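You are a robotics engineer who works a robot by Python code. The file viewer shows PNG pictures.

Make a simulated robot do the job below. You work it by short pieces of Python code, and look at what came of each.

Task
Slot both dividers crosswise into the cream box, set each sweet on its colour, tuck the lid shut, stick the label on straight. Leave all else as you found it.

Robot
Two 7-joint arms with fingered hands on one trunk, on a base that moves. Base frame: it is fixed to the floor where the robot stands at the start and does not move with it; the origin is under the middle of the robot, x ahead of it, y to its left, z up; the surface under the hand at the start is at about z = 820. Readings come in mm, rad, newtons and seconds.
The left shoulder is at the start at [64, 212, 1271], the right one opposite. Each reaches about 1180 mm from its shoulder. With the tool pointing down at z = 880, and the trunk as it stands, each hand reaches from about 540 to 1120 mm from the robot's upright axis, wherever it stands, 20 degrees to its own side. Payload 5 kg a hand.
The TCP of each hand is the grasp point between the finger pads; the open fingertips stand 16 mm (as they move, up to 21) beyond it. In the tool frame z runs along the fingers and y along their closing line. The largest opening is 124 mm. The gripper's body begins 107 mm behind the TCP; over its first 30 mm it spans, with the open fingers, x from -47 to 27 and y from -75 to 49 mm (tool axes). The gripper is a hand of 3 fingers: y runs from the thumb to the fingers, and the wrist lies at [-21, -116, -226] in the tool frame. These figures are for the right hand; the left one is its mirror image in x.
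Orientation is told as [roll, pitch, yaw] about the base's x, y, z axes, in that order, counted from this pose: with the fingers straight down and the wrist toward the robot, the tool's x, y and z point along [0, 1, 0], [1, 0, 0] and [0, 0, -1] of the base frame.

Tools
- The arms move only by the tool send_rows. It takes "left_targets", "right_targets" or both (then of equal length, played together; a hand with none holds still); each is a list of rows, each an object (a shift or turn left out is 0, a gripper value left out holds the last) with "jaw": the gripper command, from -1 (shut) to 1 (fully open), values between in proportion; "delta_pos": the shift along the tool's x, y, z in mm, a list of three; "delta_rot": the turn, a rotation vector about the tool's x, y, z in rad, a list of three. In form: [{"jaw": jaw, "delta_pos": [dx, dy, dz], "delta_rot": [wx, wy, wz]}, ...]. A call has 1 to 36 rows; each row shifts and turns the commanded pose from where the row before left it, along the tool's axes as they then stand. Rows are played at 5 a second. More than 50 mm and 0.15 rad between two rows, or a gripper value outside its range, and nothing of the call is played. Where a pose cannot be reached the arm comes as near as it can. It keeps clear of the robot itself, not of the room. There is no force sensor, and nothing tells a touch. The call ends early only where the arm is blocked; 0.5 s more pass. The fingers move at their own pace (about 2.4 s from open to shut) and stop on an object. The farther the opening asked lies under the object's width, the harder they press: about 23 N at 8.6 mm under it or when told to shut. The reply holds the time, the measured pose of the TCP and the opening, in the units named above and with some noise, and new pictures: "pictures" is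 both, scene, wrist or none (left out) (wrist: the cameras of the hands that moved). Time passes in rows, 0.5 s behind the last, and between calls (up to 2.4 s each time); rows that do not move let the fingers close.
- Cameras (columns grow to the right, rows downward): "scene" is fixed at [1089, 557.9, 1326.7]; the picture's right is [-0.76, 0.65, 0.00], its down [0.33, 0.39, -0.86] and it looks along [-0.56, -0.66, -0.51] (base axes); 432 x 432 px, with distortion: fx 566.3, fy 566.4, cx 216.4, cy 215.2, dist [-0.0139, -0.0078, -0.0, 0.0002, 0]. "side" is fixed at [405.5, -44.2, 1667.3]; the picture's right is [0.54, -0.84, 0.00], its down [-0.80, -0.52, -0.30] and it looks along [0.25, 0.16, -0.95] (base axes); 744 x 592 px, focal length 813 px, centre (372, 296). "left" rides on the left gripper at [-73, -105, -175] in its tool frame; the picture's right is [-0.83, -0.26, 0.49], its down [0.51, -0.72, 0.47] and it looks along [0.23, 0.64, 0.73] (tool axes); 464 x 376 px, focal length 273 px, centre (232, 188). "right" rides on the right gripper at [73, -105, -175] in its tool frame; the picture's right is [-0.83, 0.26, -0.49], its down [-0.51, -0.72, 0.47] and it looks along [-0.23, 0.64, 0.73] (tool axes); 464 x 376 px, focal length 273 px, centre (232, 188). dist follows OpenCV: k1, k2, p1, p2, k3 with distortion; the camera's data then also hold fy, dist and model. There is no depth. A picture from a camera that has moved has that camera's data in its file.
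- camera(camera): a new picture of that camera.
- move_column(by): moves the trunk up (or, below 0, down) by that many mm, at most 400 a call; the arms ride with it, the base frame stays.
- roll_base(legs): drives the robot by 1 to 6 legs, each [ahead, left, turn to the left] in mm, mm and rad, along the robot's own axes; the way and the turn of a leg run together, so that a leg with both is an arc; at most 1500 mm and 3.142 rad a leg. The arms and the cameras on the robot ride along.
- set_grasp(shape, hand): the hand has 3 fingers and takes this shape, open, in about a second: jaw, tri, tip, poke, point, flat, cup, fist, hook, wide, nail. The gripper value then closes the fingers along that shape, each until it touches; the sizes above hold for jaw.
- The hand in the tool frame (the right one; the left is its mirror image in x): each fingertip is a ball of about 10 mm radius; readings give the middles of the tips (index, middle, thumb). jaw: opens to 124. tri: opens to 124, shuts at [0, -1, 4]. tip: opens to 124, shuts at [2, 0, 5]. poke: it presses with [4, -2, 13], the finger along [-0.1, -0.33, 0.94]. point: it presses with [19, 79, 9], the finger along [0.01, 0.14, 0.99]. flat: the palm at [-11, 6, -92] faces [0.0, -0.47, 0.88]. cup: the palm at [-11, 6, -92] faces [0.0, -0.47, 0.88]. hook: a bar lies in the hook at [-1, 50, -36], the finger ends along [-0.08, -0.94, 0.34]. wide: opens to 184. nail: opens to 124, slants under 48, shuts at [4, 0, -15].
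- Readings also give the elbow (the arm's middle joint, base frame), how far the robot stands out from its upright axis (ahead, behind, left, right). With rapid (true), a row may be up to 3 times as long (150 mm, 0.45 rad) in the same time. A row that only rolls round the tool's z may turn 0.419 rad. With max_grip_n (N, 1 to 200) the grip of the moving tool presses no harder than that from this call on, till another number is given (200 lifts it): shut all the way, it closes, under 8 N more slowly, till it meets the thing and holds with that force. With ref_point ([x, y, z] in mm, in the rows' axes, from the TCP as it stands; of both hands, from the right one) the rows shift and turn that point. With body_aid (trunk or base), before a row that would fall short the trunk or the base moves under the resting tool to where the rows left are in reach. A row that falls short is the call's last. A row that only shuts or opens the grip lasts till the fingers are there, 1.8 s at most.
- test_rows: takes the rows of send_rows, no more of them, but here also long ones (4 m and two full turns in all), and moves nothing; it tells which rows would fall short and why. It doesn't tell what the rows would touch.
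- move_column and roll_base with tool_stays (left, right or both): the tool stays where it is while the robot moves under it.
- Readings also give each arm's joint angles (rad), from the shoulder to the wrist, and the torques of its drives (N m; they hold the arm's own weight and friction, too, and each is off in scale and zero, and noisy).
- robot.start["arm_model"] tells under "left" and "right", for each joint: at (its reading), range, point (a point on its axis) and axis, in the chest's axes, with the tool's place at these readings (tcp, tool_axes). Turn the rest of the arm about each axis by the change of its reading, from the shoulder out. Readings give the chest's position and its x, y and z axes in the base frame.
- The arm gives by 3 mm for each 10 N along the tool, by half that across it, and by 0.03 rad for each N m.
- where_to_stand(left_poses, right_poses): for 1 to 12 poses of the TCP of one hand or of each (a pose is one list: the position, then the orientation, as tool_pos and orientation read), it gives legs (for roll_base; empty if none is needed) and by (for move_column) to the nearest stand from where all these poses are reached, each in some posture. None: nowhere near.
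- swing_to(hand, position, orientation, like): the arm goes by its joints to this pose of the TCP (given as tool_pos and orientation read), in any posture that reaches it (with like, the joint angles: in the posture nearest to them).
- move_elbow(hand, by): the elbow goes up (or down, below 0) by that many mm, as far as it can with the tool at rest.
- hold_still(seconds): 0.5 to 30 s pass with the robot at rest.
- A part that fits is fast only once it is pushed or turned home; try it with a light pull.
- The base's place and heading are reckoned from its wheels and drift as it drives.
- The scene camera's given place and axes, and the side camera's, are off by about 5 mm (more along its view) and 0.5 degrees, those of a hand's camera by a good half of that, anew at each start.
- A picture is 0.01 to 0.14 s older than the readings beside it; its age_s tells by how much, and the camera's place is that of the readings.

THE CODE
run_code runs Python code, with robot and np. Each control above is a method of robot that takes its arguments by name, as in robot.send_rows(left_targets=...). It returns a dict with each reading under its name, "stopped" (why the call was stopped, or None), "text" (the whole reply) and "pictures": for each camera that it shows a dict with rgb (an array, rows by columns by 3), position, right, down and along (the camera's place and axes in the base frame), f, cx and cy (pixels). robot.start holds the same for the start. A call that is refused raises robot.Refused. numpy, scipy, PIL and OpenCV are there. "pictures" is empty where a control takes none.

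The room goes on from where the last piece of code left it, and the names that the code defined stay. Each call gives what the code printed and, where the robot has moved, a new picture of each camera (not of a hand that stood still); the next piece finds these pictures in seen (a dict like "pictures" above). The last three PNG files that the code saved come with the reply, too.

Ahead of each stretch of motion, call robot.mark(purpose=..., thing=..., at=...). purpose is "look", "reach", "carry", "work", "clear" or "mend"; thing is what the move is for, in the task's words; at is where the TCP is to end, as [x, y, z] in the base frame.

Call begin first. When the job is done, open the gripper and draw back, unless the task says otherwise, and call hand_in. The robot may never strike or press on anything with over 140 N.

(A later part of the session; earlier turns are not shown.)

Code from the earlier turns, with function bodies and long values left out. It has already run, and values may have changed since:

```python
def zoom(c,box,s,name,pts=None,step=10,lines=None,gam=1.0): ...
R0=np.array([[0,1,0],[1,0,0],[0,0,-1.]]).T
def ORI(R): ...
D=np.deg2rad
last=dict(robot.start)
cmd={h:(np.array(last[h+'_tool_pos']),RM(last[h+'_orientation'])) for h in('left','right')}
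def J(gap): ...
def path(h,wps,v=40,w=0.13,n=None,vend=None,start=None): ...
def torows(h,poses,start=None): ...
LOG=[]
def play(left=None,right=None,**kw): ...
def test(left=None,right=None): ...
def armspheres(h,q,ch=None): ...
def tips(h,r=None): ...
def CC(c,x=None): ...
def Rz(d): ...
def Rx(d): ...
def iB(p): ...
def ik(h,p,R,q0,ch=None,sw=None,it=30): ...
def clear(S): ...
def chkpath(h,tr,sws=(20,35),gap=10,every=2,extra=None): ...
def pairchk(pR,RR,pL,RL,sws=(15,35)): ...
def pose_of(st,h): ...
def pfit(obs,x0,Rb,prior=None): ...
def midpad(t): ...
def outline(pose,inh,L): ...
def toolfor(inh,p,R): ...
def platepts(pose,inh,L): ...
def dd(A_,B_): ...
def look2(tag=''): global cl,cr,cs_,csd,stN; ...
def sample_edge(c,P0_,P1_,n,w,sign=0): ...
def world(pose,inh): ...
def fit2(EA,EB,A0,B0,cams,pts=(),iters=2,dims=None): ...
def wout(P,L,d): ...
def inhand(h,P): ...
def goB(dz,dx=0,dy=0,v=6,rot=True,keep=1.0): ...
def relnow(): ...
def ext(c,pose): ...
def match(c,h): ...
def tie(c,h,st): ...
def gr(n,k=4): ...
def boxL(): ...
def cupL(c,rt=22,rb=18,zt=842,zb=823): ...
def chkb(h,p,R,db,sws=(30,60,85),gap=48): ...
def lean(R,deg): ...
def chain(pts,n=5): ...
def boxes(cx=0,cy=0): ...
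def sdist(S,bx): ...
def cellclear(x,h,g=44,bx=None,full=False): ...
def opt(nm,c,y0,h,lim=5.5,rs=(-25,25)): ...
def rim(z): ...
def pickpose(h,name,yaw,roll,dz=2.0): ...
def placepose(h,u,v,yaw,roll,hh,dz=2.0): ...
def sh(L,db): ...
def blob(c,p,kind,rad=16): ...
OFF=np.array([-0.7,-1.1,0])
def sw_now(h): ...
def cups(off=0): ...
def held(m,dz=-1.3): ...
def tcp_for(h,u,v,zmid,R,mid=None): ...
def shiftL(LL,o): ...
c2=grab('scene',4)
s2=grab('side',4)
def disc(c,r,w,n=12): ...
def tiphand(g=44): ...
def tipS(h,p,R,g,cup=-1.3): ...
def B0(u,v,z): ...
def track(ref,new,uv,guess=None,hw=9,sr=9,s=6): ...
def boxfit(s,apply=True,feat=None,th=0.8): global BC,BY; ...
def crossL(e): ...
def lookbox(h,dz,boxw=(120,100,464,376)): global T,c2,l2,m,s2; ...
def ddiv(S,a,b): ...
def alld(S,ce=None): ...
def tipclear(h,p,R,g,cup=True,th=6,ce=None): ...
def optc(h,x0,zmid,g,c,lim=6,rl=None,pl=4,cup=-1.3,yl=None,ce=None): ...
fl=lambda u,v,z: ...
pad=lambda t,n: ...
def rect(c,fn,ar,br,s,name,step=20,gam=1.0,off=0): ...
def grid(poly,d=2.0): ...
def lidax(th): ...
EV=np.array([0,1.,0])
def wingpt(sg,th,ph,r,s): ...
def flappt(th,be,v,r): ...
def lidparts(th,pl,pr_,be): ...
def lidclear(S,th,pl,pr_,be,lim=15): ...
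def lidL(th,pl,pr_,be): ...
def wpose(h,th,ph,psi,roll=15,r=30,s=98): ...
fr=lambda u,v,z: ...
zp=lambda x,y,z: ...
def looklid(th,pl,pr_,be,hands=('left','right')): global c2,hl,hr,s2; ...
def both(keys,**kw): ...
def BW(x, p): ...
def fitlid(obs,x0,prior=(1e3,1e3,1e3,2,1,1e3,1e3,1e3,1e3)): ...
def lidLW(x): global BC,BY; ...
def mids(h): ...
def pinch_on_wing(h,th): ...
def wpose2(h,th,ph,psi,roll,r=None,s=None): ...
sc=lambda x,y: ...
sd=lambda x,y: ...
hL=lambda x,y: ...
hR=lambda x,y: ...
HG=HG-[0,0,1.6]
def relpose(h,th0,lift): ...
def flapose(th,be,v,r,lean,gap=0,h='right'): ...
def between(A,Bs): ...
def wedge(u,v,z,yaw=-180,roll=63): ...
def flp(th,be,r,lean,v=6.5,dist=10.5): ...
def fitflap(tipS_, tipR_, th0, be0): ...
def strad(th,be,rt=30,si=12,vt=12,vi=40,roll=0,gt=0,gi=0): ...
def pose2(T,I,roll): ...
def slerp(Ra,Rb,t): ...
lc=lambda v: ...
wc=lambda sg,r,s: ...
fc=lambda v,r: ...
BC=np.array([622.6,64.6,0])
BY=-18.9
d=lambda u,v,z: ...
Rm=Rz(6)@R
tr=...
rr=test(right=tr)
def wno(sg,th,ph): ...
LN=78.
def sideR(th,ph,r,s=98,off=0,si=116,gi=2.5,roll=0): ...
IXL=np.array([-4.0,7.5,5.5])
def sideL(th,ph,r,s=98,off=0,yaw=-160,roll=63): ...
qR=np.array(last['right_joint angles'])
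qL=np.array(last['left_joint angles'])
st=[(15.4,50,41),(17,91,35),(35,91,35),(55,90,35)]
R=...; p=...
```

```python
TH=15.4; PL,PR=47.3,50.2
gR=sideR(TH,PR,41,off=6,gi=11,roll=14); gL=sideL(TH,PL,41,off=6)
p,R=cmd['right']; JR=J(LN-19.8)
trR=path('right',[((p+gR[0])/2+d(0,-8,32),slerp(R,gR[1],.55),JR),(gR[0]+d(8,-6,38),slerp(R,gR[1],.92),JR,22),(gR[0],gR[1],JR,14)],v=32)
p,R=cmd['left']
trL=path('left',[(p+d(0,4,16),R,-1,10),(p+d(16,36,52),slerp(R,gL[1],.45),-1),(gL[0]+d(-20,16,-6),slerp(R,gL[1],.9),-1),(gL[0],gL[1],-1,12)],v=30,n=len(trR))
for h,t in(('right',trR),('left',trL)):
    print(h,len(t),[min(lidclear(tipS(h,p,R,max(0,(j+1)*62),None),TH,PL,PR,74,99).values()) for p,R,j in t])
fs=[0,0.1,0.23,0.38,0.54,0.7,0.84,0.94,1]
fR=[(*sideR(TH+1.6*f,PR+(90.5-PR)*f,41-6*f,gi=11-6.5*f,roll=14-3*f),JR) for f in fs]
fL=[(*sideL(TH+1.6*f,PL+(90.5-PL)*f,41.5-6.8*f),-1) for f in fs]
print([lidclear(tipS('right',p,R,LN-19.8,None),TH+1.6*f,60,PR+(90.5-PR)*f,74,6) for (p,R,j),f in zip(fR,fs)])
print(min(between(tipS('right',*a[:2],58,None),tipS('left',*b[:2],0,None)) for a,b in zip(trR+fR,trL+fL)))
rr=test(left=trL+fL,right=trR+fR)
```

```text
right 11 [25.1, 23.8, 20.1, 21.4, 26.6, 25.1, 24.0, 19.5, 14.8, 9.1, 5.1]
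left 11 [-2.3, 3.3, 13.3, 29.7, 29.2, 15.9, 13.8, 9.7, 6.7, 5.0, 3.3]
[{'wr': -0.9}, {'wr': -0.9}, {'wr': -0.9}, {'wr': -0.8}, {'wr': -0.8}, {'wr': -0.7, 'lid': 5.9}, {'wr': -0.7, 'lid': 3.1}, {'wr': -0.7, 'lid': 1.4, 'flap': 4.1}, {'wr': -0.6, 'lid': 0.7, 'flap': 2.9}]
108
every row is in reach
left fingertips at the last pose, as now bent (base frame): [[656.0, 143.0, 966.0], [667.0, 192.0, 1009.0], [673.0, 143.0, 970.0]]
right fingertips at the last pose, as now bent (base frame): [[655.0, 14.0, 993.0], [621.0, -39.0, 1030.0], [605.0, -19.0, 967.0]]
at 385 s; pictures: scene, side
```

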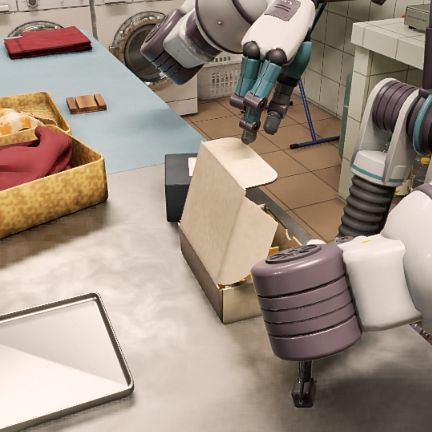

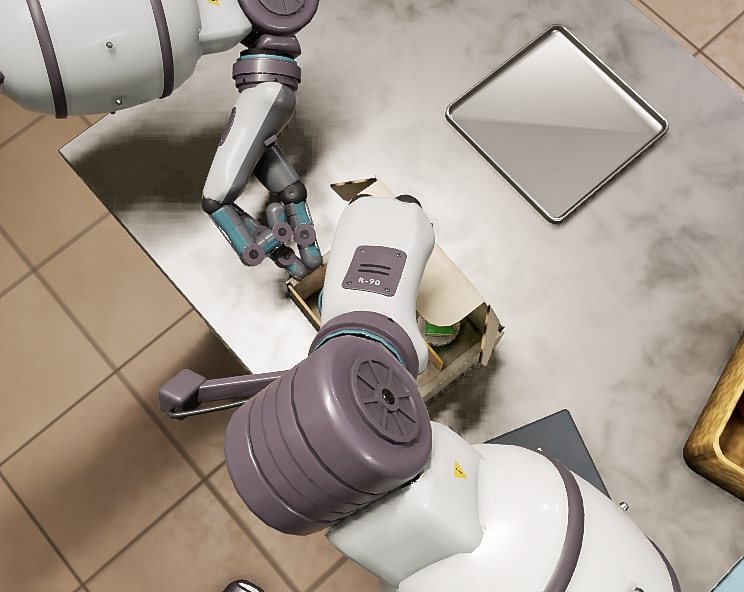

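```python
robot.mark(purpose='mend',thing='lid wings',at=gR[0].tolist())
play(left=trL,right=trR,max_grip_n=10)
looklid(TH,PL,PR,74)
print('want R thumb',wingpt(-1,TH,PR,41,98)+wno(-1,TH,PR)*17,'L index',wingpt(1,TH,PL,41,98)+wno(1,TH,PL)*16, sw_now('left'),sw_now('right'))
```

```text
t 388.7 stopped None
left [690.2, 168.7, 978.4] [  63.2   -0.1 -179.1] gap 0.0 err [-0.3 -0.3  2. ] elbow [409.0, 547.1, 1171.8] q [1.019, 0.824, -1.122, 1.414, -0.813, 1.677, 0.106] tips [[-2.8, 7.5, 5.9], [13.0, -4.3, -57.6], [0.4, -9.2, 3.3]]
right [633.3, -31.5, 986.8] [ 14.4 -21.7  40.3] gap 55.4 err [-0.4  0.5 -1.4] elbow [285.1, -570.6, 1116.7] q [0.595, 0.941, -0.881, 2.211, 0.827, -0.627, 0.412] tips [[0.0, 37.5, 4.1], [-12.9, -5.0, -57.2], [0.1, -40.6, 3.8]]
left [array([ 24.8, 115.3, 973.3]), array([  19.2,  166. , 1016. ]), array([ 40.3, 121.8, 977.3])] [32.44, 16.03, 12.68, 8.29, 1.99, 0.59, -0.03]
right [array([ 59.3, -54.5, 996.9]), array([  52.3, -120.4, 1033.5]), array([  22.1, -116.9,  968.4])] [24.15, 12.97, 11.62, 7.83, 0.57, 2.0, 0.39]
want R thumb [  23.4 -116.3  970. ] L index [ 24.7 116.6 970.4] 77 69
at 393 s; pictures: scene, right, left, side, a.png, b.png, c.png
```

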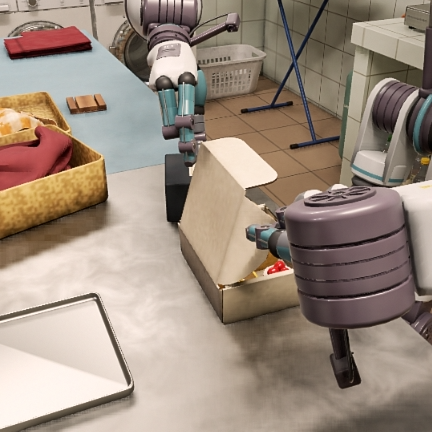

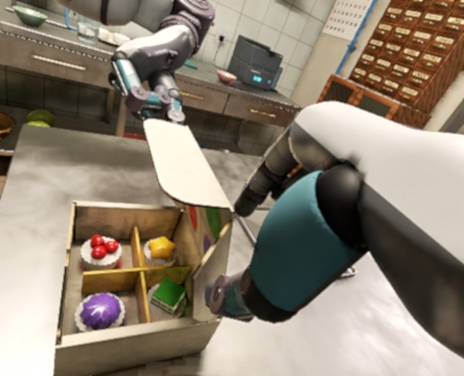

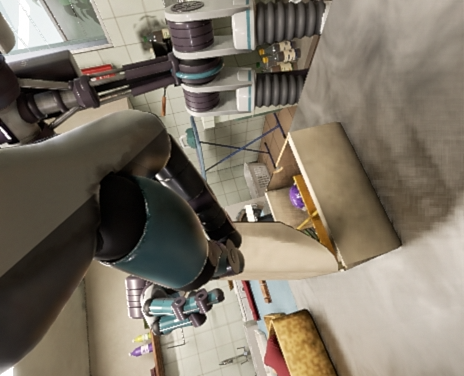

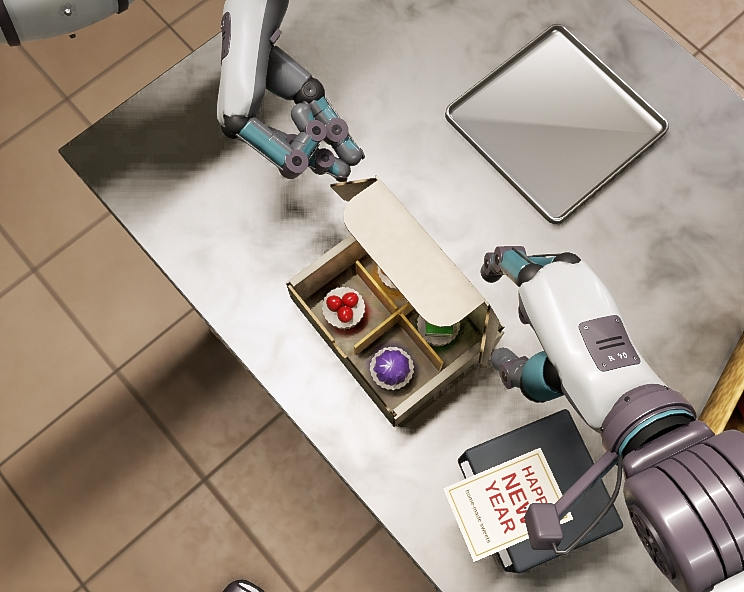

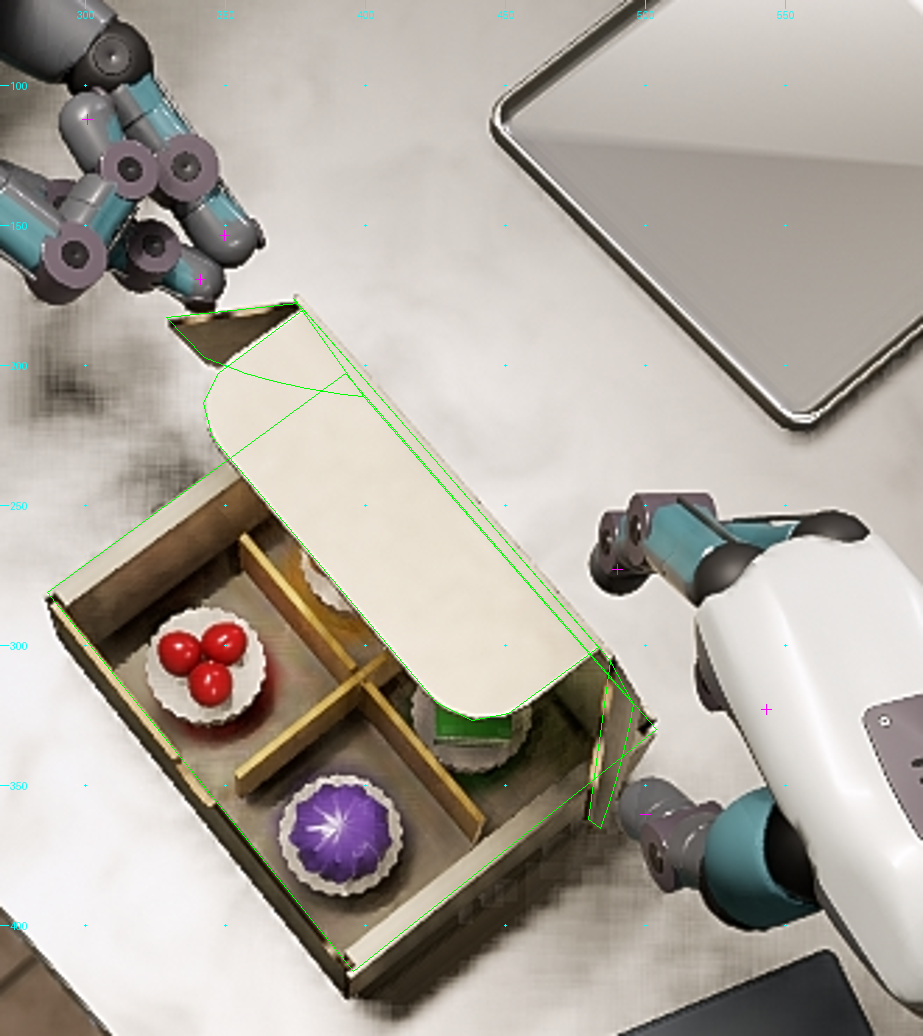

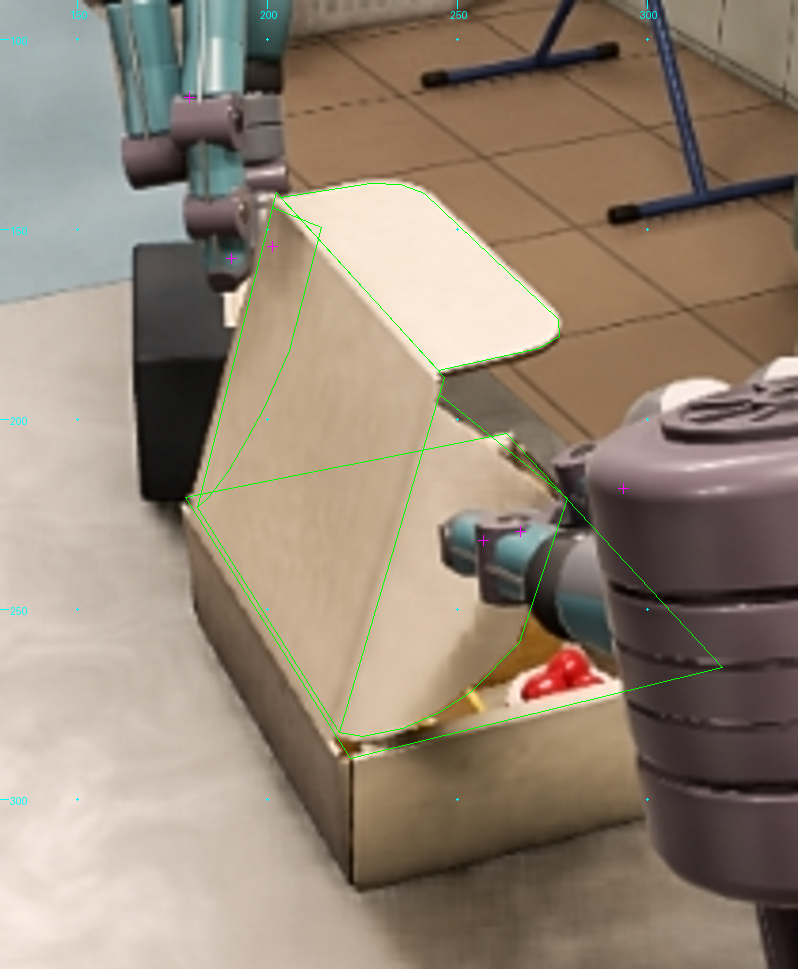

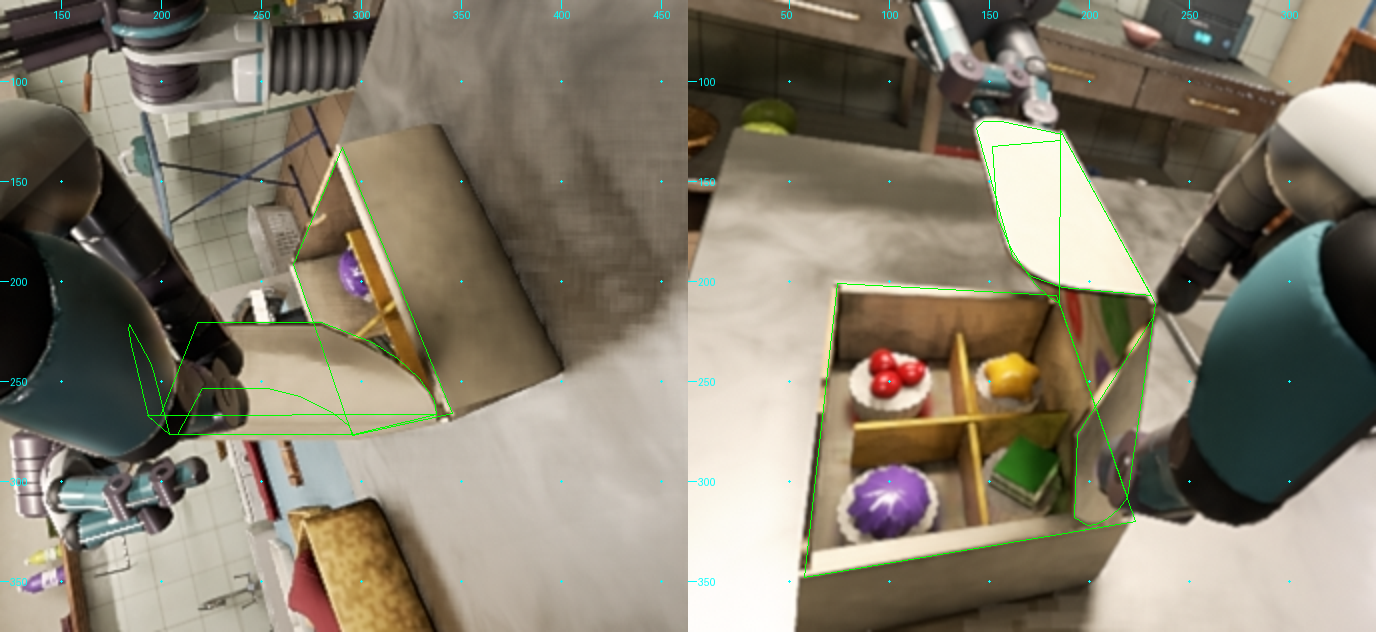

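```python
fR=[(*sideR(TH+2.6*f,PR+(91-PR)*f,41-6*f,gi=11-6*f,roll=14-2*f),JR) for f in fs]
fL=[(*sideL(TH+2.6*f,PL+(91-PL)*f,41.5-6.8*f,s=97),-1) for f in fs]
robot.mark(purpose='work',thing='lid wings',at=fR[-1][0].tolist())
play(left=fL,right=fR,max_grip_n=10)
looklid(18,91,91,74)
```

```text
t 396.0 stopped None
left [663.1, 148.3, 970.6] [  63.2   -0.1 -179.1] gap 0.0 err [-0.1  1.8  2.1] elbow [398.3, 555.6, 1168.7] q [0.984, 0.84, -1.126, 1.503, -0.822, 1.611, 0.131] tips [[-3.7, 5.4, 5.9], [13.0, -4.3, -57.6], [0.8, -10.2, 4.3]]
right [628.8, -3.4, 982.8] [ 12.7 -25.2  33.2] gap 57.8 err [ 1.  -0.3 -0.8] elbow [259.5, -531.1, 1054.6] q [0.436, 0.812, -0.784, 2.272, 0.464, -0.731, 0.607] tips [[0.0, 37.5, 4.1], [-12.9, -5.0, -57.2], [0.4, -41.3, 2.3]]
left [array([  7.6,  88.4, 964.6]), array([   0.2,  137.9, 1008.2]), array([ 22.5,  93.1, 969.4])] [30.04, 14.3, 11.81, 9.33, 2.09, 0.5, -0.06]
right [array([ 49.4, -32.4, 995.1]), array([  31.4,  -97.9, 1028.6]), array([  5.1, -89.3, 963.3])] [23.04, 9.88, 9.54, 10.4, 0.37, 2.34, 0.49]
at 400 s; pictures: scene, right, left, side, a.png, b.png, c.png
```

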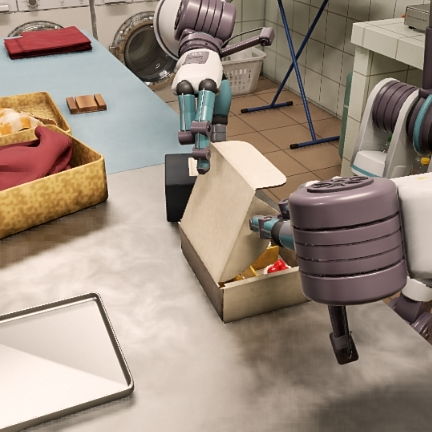

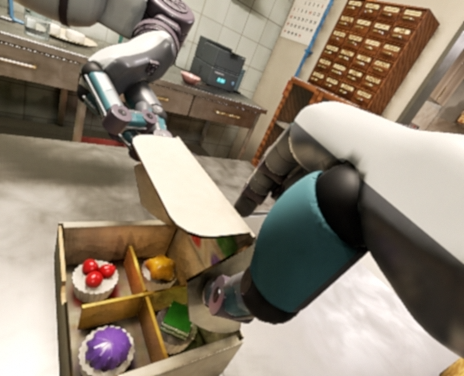

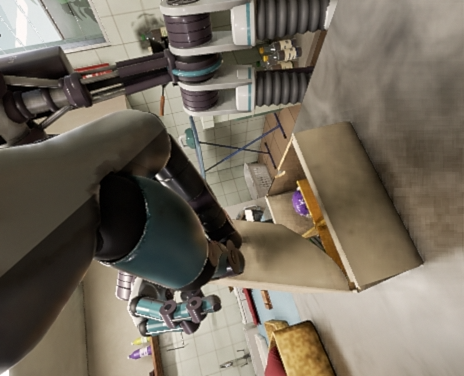

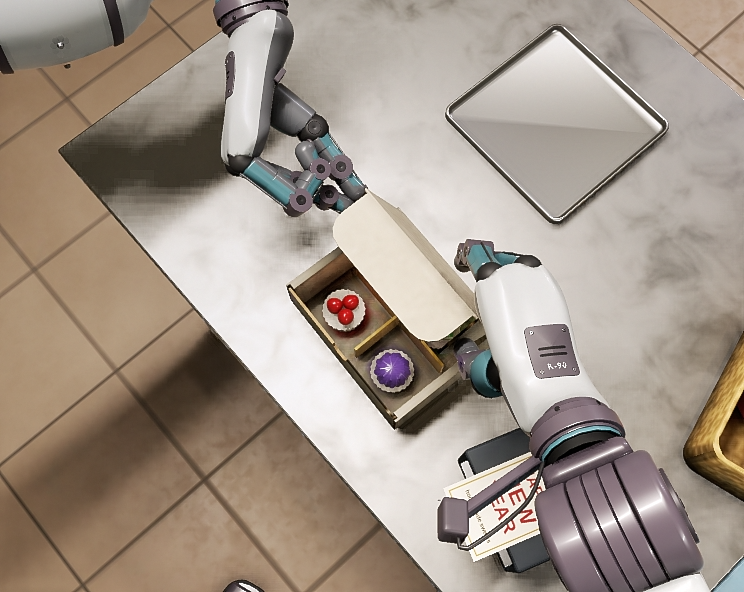

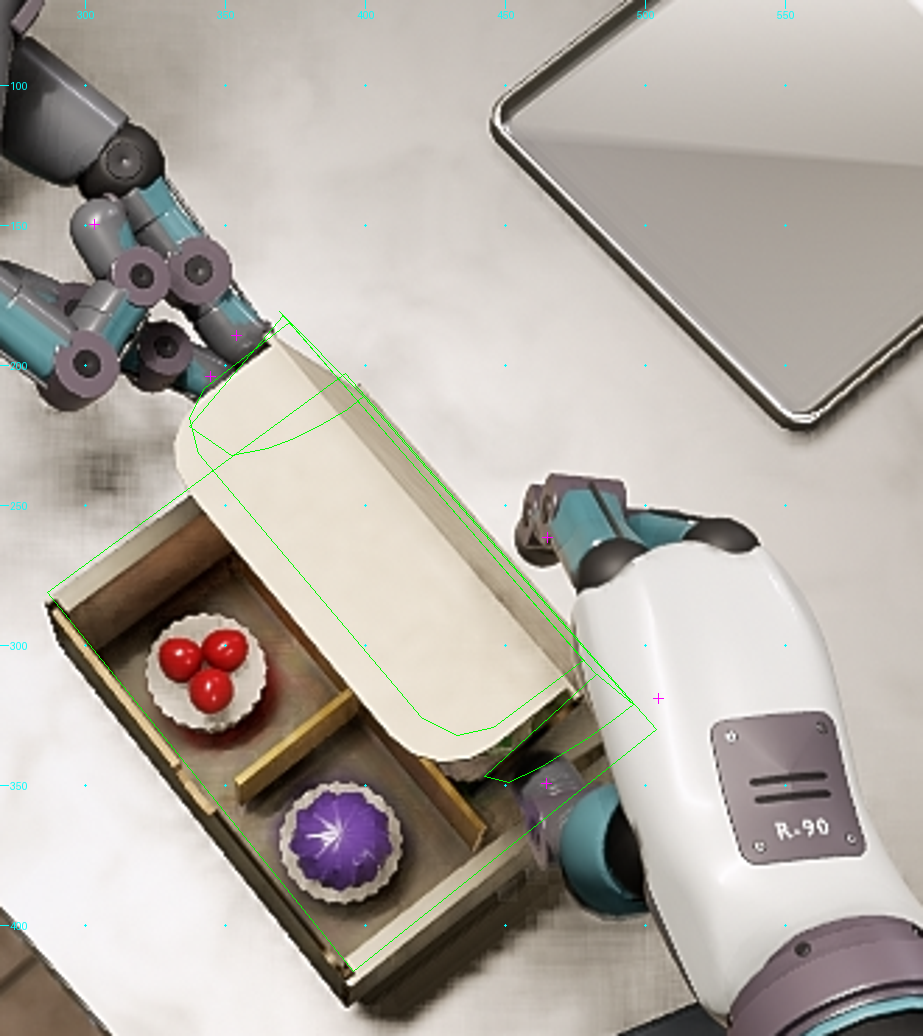

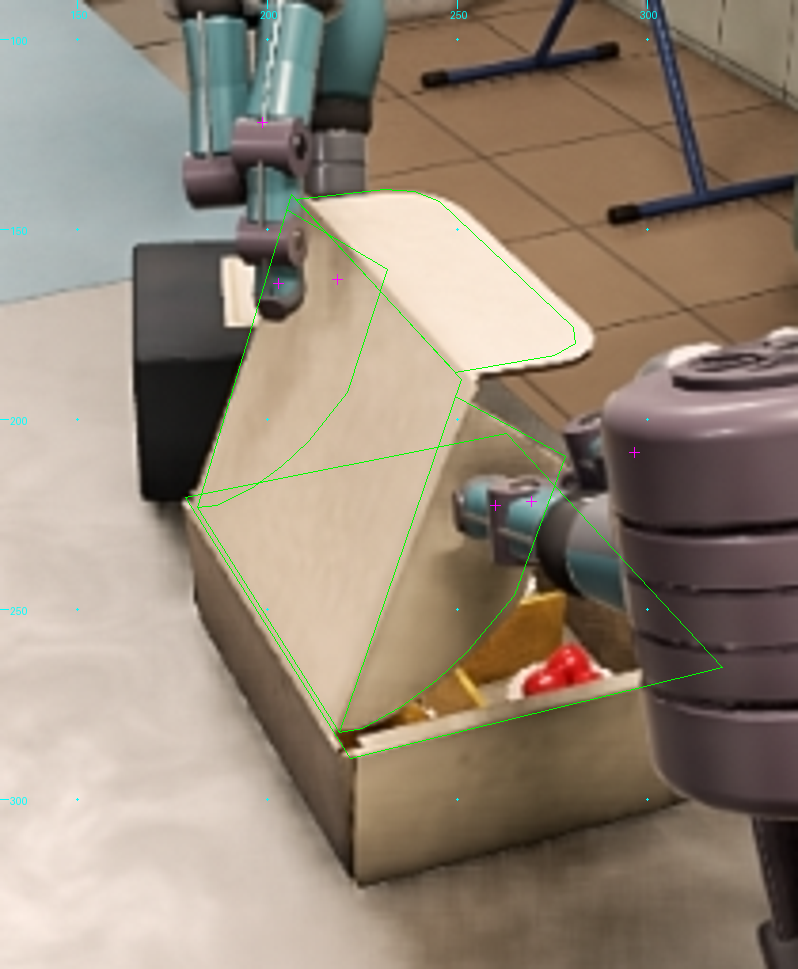

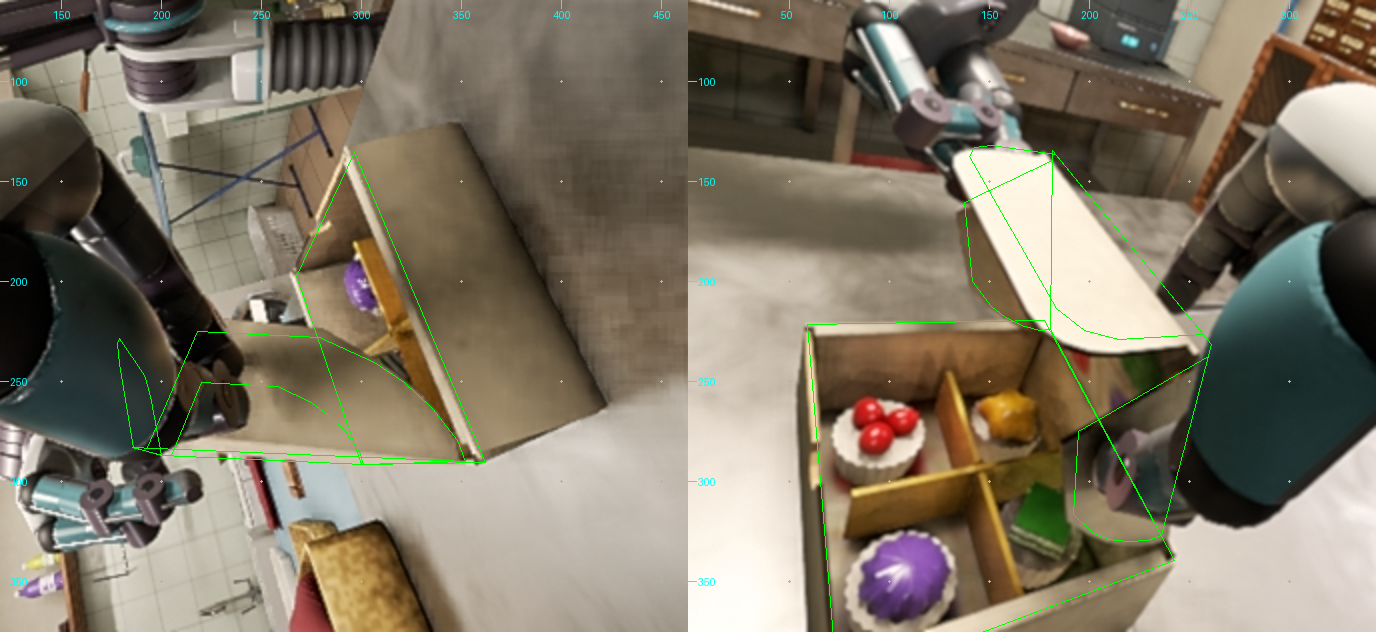

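```python
S2,C2,HR,HL=CC(s2),CC(c2),CC(hr),CC(hl); HR['name']='right'; HL['name']='left'
zoom(S2,(400,290,500,400),8,'a.png',step=10,gam=0.6)
zoom(HL,(170,110,420,310),4,'b.png',step=20,gam=0.8)
zoom(HR,(40,120,280,376),4,'c.png',step=20,gam=0.7)
boxfit(s2,apply=False)
```

```text
(-70, 88, 879) 0.87 [-4.  -3.4 -0. ]
(-70, -88, 879) 0.85 [-2.8 -3.2 -0. ]
(69, 88, 879) 0.59 [-12.9  -2.9  -0. ]
(69, -88, 879) 0.09 [10.3  3.9 -0. ]
(-69, 0, 874) 0.58 [-2.9 -3.3 -0. ]
box [618.5  63.  -18.5] res 0.06682475841699898
at 400 s; pictures: a.png, b.png, c.png
```

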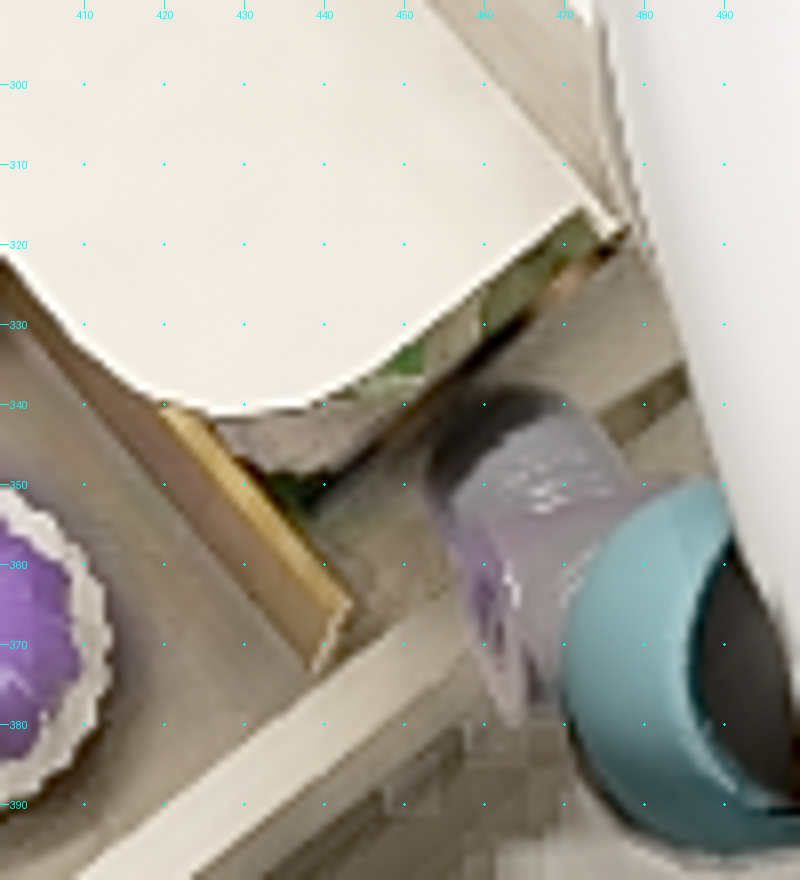

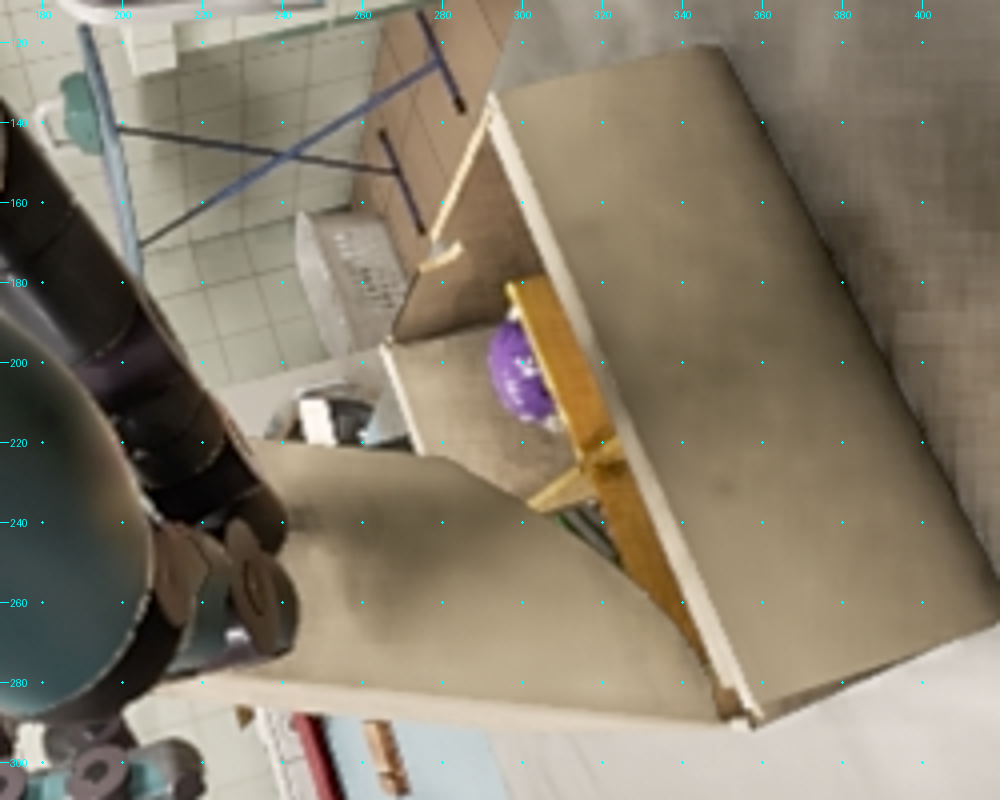

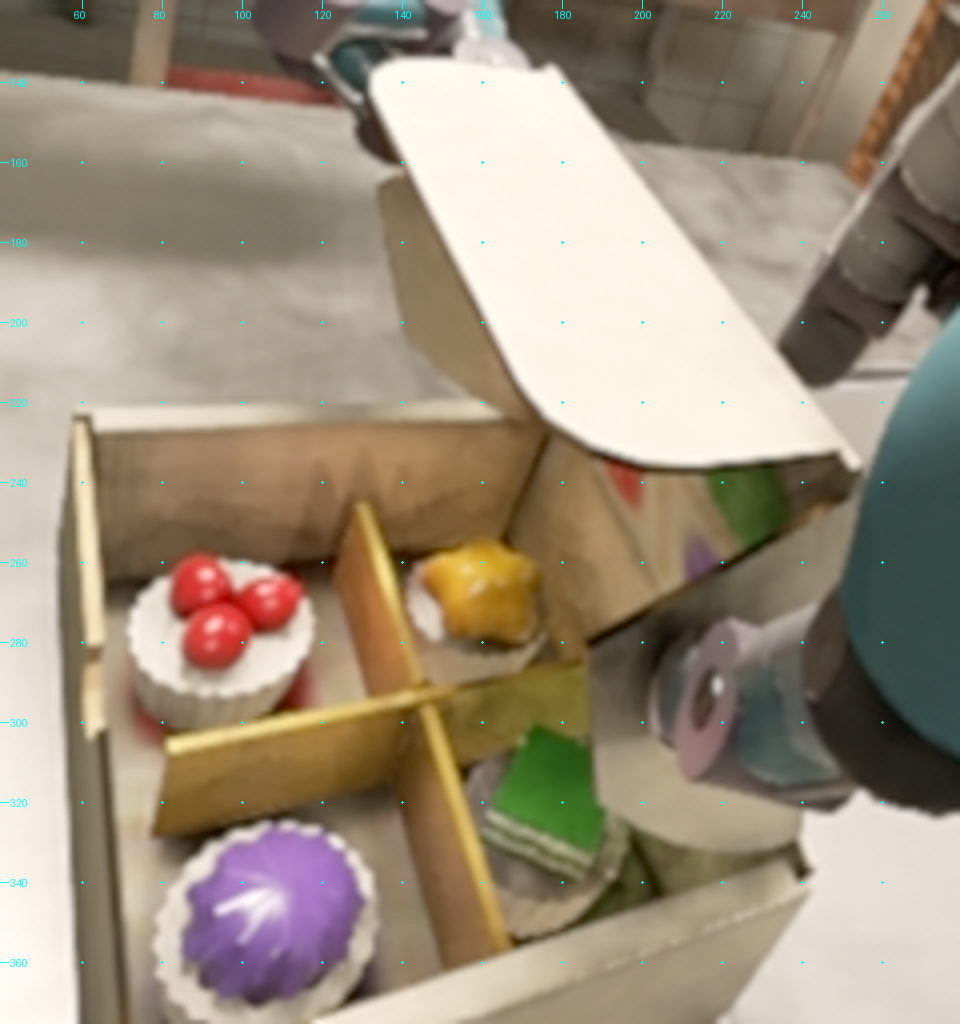

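```python
obs=[(S2,lc(-77),477,318),(S2,lc(77),366,187),(S2,wc(-1,48,110),438.5,353),(HR,wc(-1,48,110),186,280),(HR,wc(-1,48,57),189,320),(HR,wc(1,48,110),134,166),(HR,wc(1,48,57),140,203),
(HL,wc(1,48,57),280,224),(HR,lc(-77),254,236),(HR,lc(77),177,136),(C2,lc(77),*sc(476,377)),(HL,(-70.3,89,879),294,133),(HL,(-70.3,89,820),348.5,121),(HL,(70.3,89,879),360,289),(HL,(70.3,89,820),420,265),(HL,(-70.3,-89,879),265,196),
(HR,(-70.3,89,879),58,222),(HR,(70.3,-89,879),243,339),(S2,(-70.3,89,879),*sd(46,600)),(S2,(-70.3,-89,879),*sd(351,985)),(C2,(70.3,89,879),*sc(352,756)),(C2,(70.3,89,820),*sc(357,884))]
x=fitlid(obs,[BC[0],BC[1],BY,0,0,20,90,90,74],prior=(1e3,1e3,1e3,2,1,1e3,1e3,1e3,0.1))
L=lidLW(x)
zoom(S2,(270,150,540,440),3.4,'a.png',step=20,lines=L)
zoom(HL,(170,110,440,310),3.6,'b.png',step=20,lines=shiftL(L,OFF))
zoom(HR,(40,120,280,376),3.6,'c.png',step=20,gam=0.7,lines=shiftL(L,OFF))
```

```text
cx,cy,yaw,tilt,dz,th,phl,phr,be [618.7  63.4 -19.2  -0.8   1.9  20.7  93.6  92.7  74. ] res [ 0.2 -0.7 -0.5  0.3 -0.4 -0.9  0.3  0.3 -1.9  0.8 -0.6 -1.5 -0.6  0.8
 -0.7  1.   0.7  0.3 -0.2 -0.1  0.2 -0.3 -0.6  2.5  1.5  0.4 -0.9 -1.1
  5.7  0.5  0.9  1.  -0.8 -0.2 -1.3  4.4  0.1 -0.5 -0.  -1.4  0.3 -0.9
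 -0.5  0.6]
at 400 s; pictures: a.png, b.png, c.png
```

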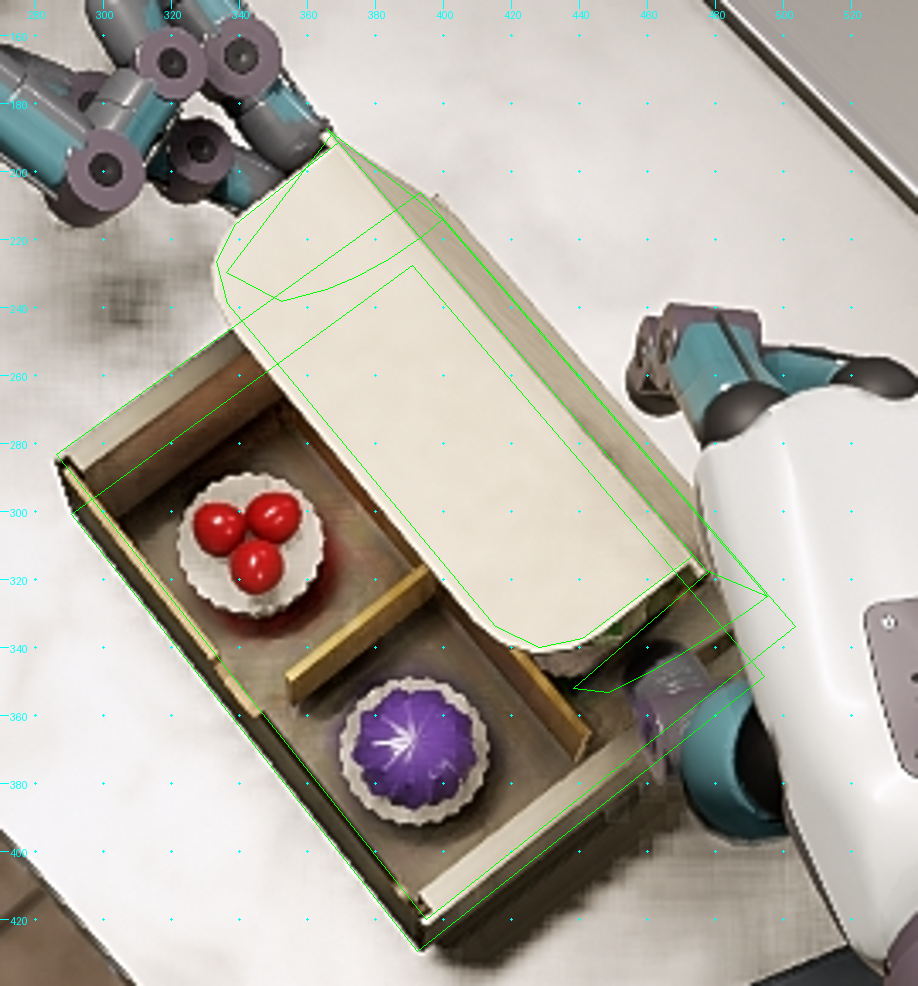

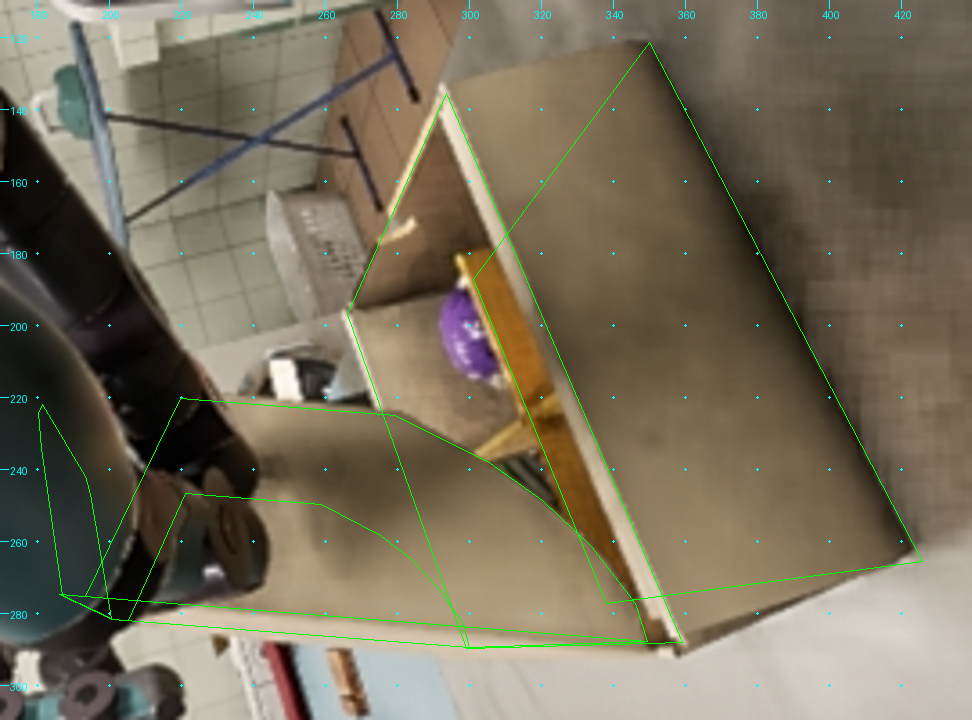

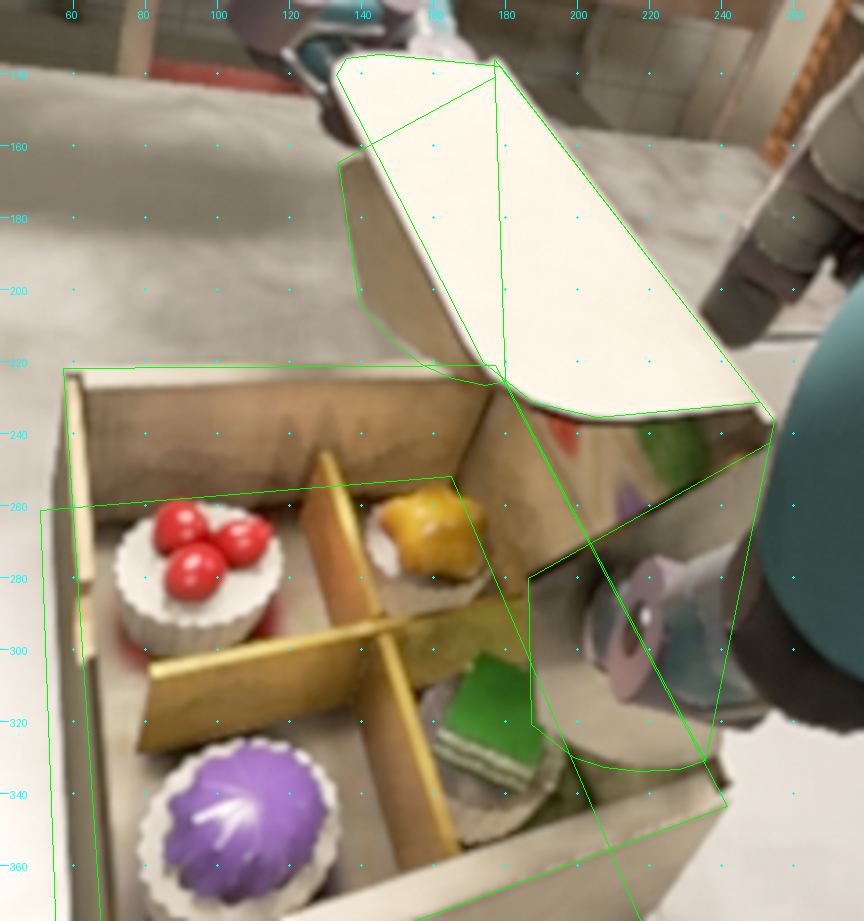

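```python
BC=np.array([618.7,63.3,0]); BY=-18.9
def polar(P,th): es,en=lidax(th); return (P-HG)@es,(P-HG)@en,P[1]
gq=LN-19.8; tT=np.array([0,-gq/2-10.3,4.0])
TR0=iB(cmd['right'][0]+cmd['right'][1]@tT-OFF); IL0=iB(cmd['left'][0]+cmd['left'][1]@IXL-OFF)
sR,rR,vR=polar(TR0,20.7); sL,rL,vL=polar(IL0,20.7)
I0=iB(cmd['right'][0]+cmd['right'][1]@np.array([1.5,gq/2+9.5,5])-OFF); sI,rI,vI=polar(I0,20.7); print((sR,rR,vR),(sL,rL,vL),(sI,rI,vI))
def drawR(th,f):
    es,en=lidax(th); T=HG+(sR-0.8*f)*es+rR*en+(vR-0.5*f)*EV
    I=HG+(sI+(117-sI)*f)*es+(rI+(-11.5-rI)*f)*en; dd=I-T; I=I+EV*(T[1]+np.sqrt(LN**2-dd[0]**2-dd[2]**2))
    return pose2(T,I,12-24*f)[:2]
def drawL(th,f):
    es,en=lidax(th); R=cmd['left'][1]
    return tcp_for('left',*(HG+(sL-0.8*f)*es+rL*en+(vL+0.5*f)*EV),R,IXL),R
fs2=[0.04,0.12,0.24,0.37,0.5,0.63,0.76,0.87,0.96,1]
dR=[(*drawR(20.7+35*f,f),JR) for f in fs2]; dL=[(*drawL(20.7+35*f,f),-1) for f in fs2]
print(np.linalg.norm(drawR(20.7,0)[0]-cmd['right'][0]),[round(float(np.linalg.norm(x_['delta_rot'])),2) for x_ in torows('right',dR)])
for f,a,b in list(zip(fs2,dR,dL))[::3]: print(lidclear(tipS('right',*a[:2],gq,None),20.7+35*f,92,92,74,14),lidclear(tipS('left',*b[:2],0,None),20.7+35*f,92,92,74,14))
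chkpath('right',dR,sws=(55,70),gap=58)
rr=test(left=dL,right=dR)
if 'every row' in rr['text']:
    robot.mark(purpose='work',thing='lid',at=dR[-1][0].tolist())
    play(left=dL,right=dR,max_grip_n=10); print(sw_now('left'),sw_now('right'))
    looklid(55.7,92,92,74)
```

```text
(np.float64(98.39334363856977), np.float64(27.47352203904055), np.float64(-84.89430152396677)) (np.float64(97.37950185983358), np.float64(27.203574135907488), np.float64(88.88606734563875)) (np.float64(114.01341698856126), np.float64(-23.51894075045065), np.float64(-27.946676049297167))
0.00959895478205067 [0.02, 0.05, 0.07, 0.07, 0.07, 0.07, 0.07, 0.05, 0.04, 0.02]
{'wr': -2.8, 'lid': 9.9, 'flap': 10.8} {'wl': 0.7, 'lid': 7.9}
{'wr': -2.6, 'lid': 8.5, 'flap': 11.5} {'wl': 0.8, 'lid': 8.5}
{'wr': -2.4, 'lid': 3.8, 'flap': 10.7} {'wl': 1.0, 'lid': 9.8}
{'wr': -2.2, 'lid': 0.9, 'flap': 8.4} {'wl': 1.1, 'lid': 10.8}
right sw 55 arm {} e 0.0
right sw 70 arm {} e 0.0
right hand {'disp': 51, 'lid': 16, 'walls': 23}
every row is in reach
left fingertips at the last pose, as now bent (base frame): [[624.0, 155.0, 913.0], [633.0, 204.0, 957.0], [640.0, 154.0, 918.0]]
right fingertips at the last pose, as now bent (base frame): [[593.0, 48.0, 956.0], [563.0, -17.0, 984.0], [565.0, -11.0, 912.0]]
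t 404.9 stopped None
left [629.7, 159.6, 918.3] [  63.2   -0.1 -179.1] gap 0.0 err [-0.3  1.2 -0.7] elbow [372.7, 566.5, 1153.2] q [0.902, 0.869, -1.14, 1.522, -0.855, 1.576, 0.056] tips [[-3.7, 5.4, 5.9], [13.0, -4.3, -57.6], [0.8, -10.2, 4.3]]
right [578.5, 16.8, 939.3] [-11.4 -34.3  64.9] gap 58.6 err [ 1.3 -1.   0.4] elbow [244.3, -560.0, 1080.3] q [0.442, 0.906, -1.0, 2.244, 0.316, -0.353, 0.269] tips [[0.3, 38.9, 4.8], [-12.9, -5.0, -57.2], [1.5, -39.8, 5.3]]
80 67
left [array([-24.4,  90.7, 912.3]), array([-31.8, 140.3, 955.9]), array([ -9.5,  95.4, 917.1])] [29.43, 16.35, 12.19, 10.4, 2.33, 0.38, -0.06]
right [array([-18.2, -21.2, 957.3]), array([-25.4, -92.9, 984.9]), array([-26.3, -85.3, 912.3])] [19.34, 10.99, 7.69, 10.6, 0.77, 2.01, 0.49]
at 409 s; pictures: scene, right, left, side, a.png, b.png, c.png
```

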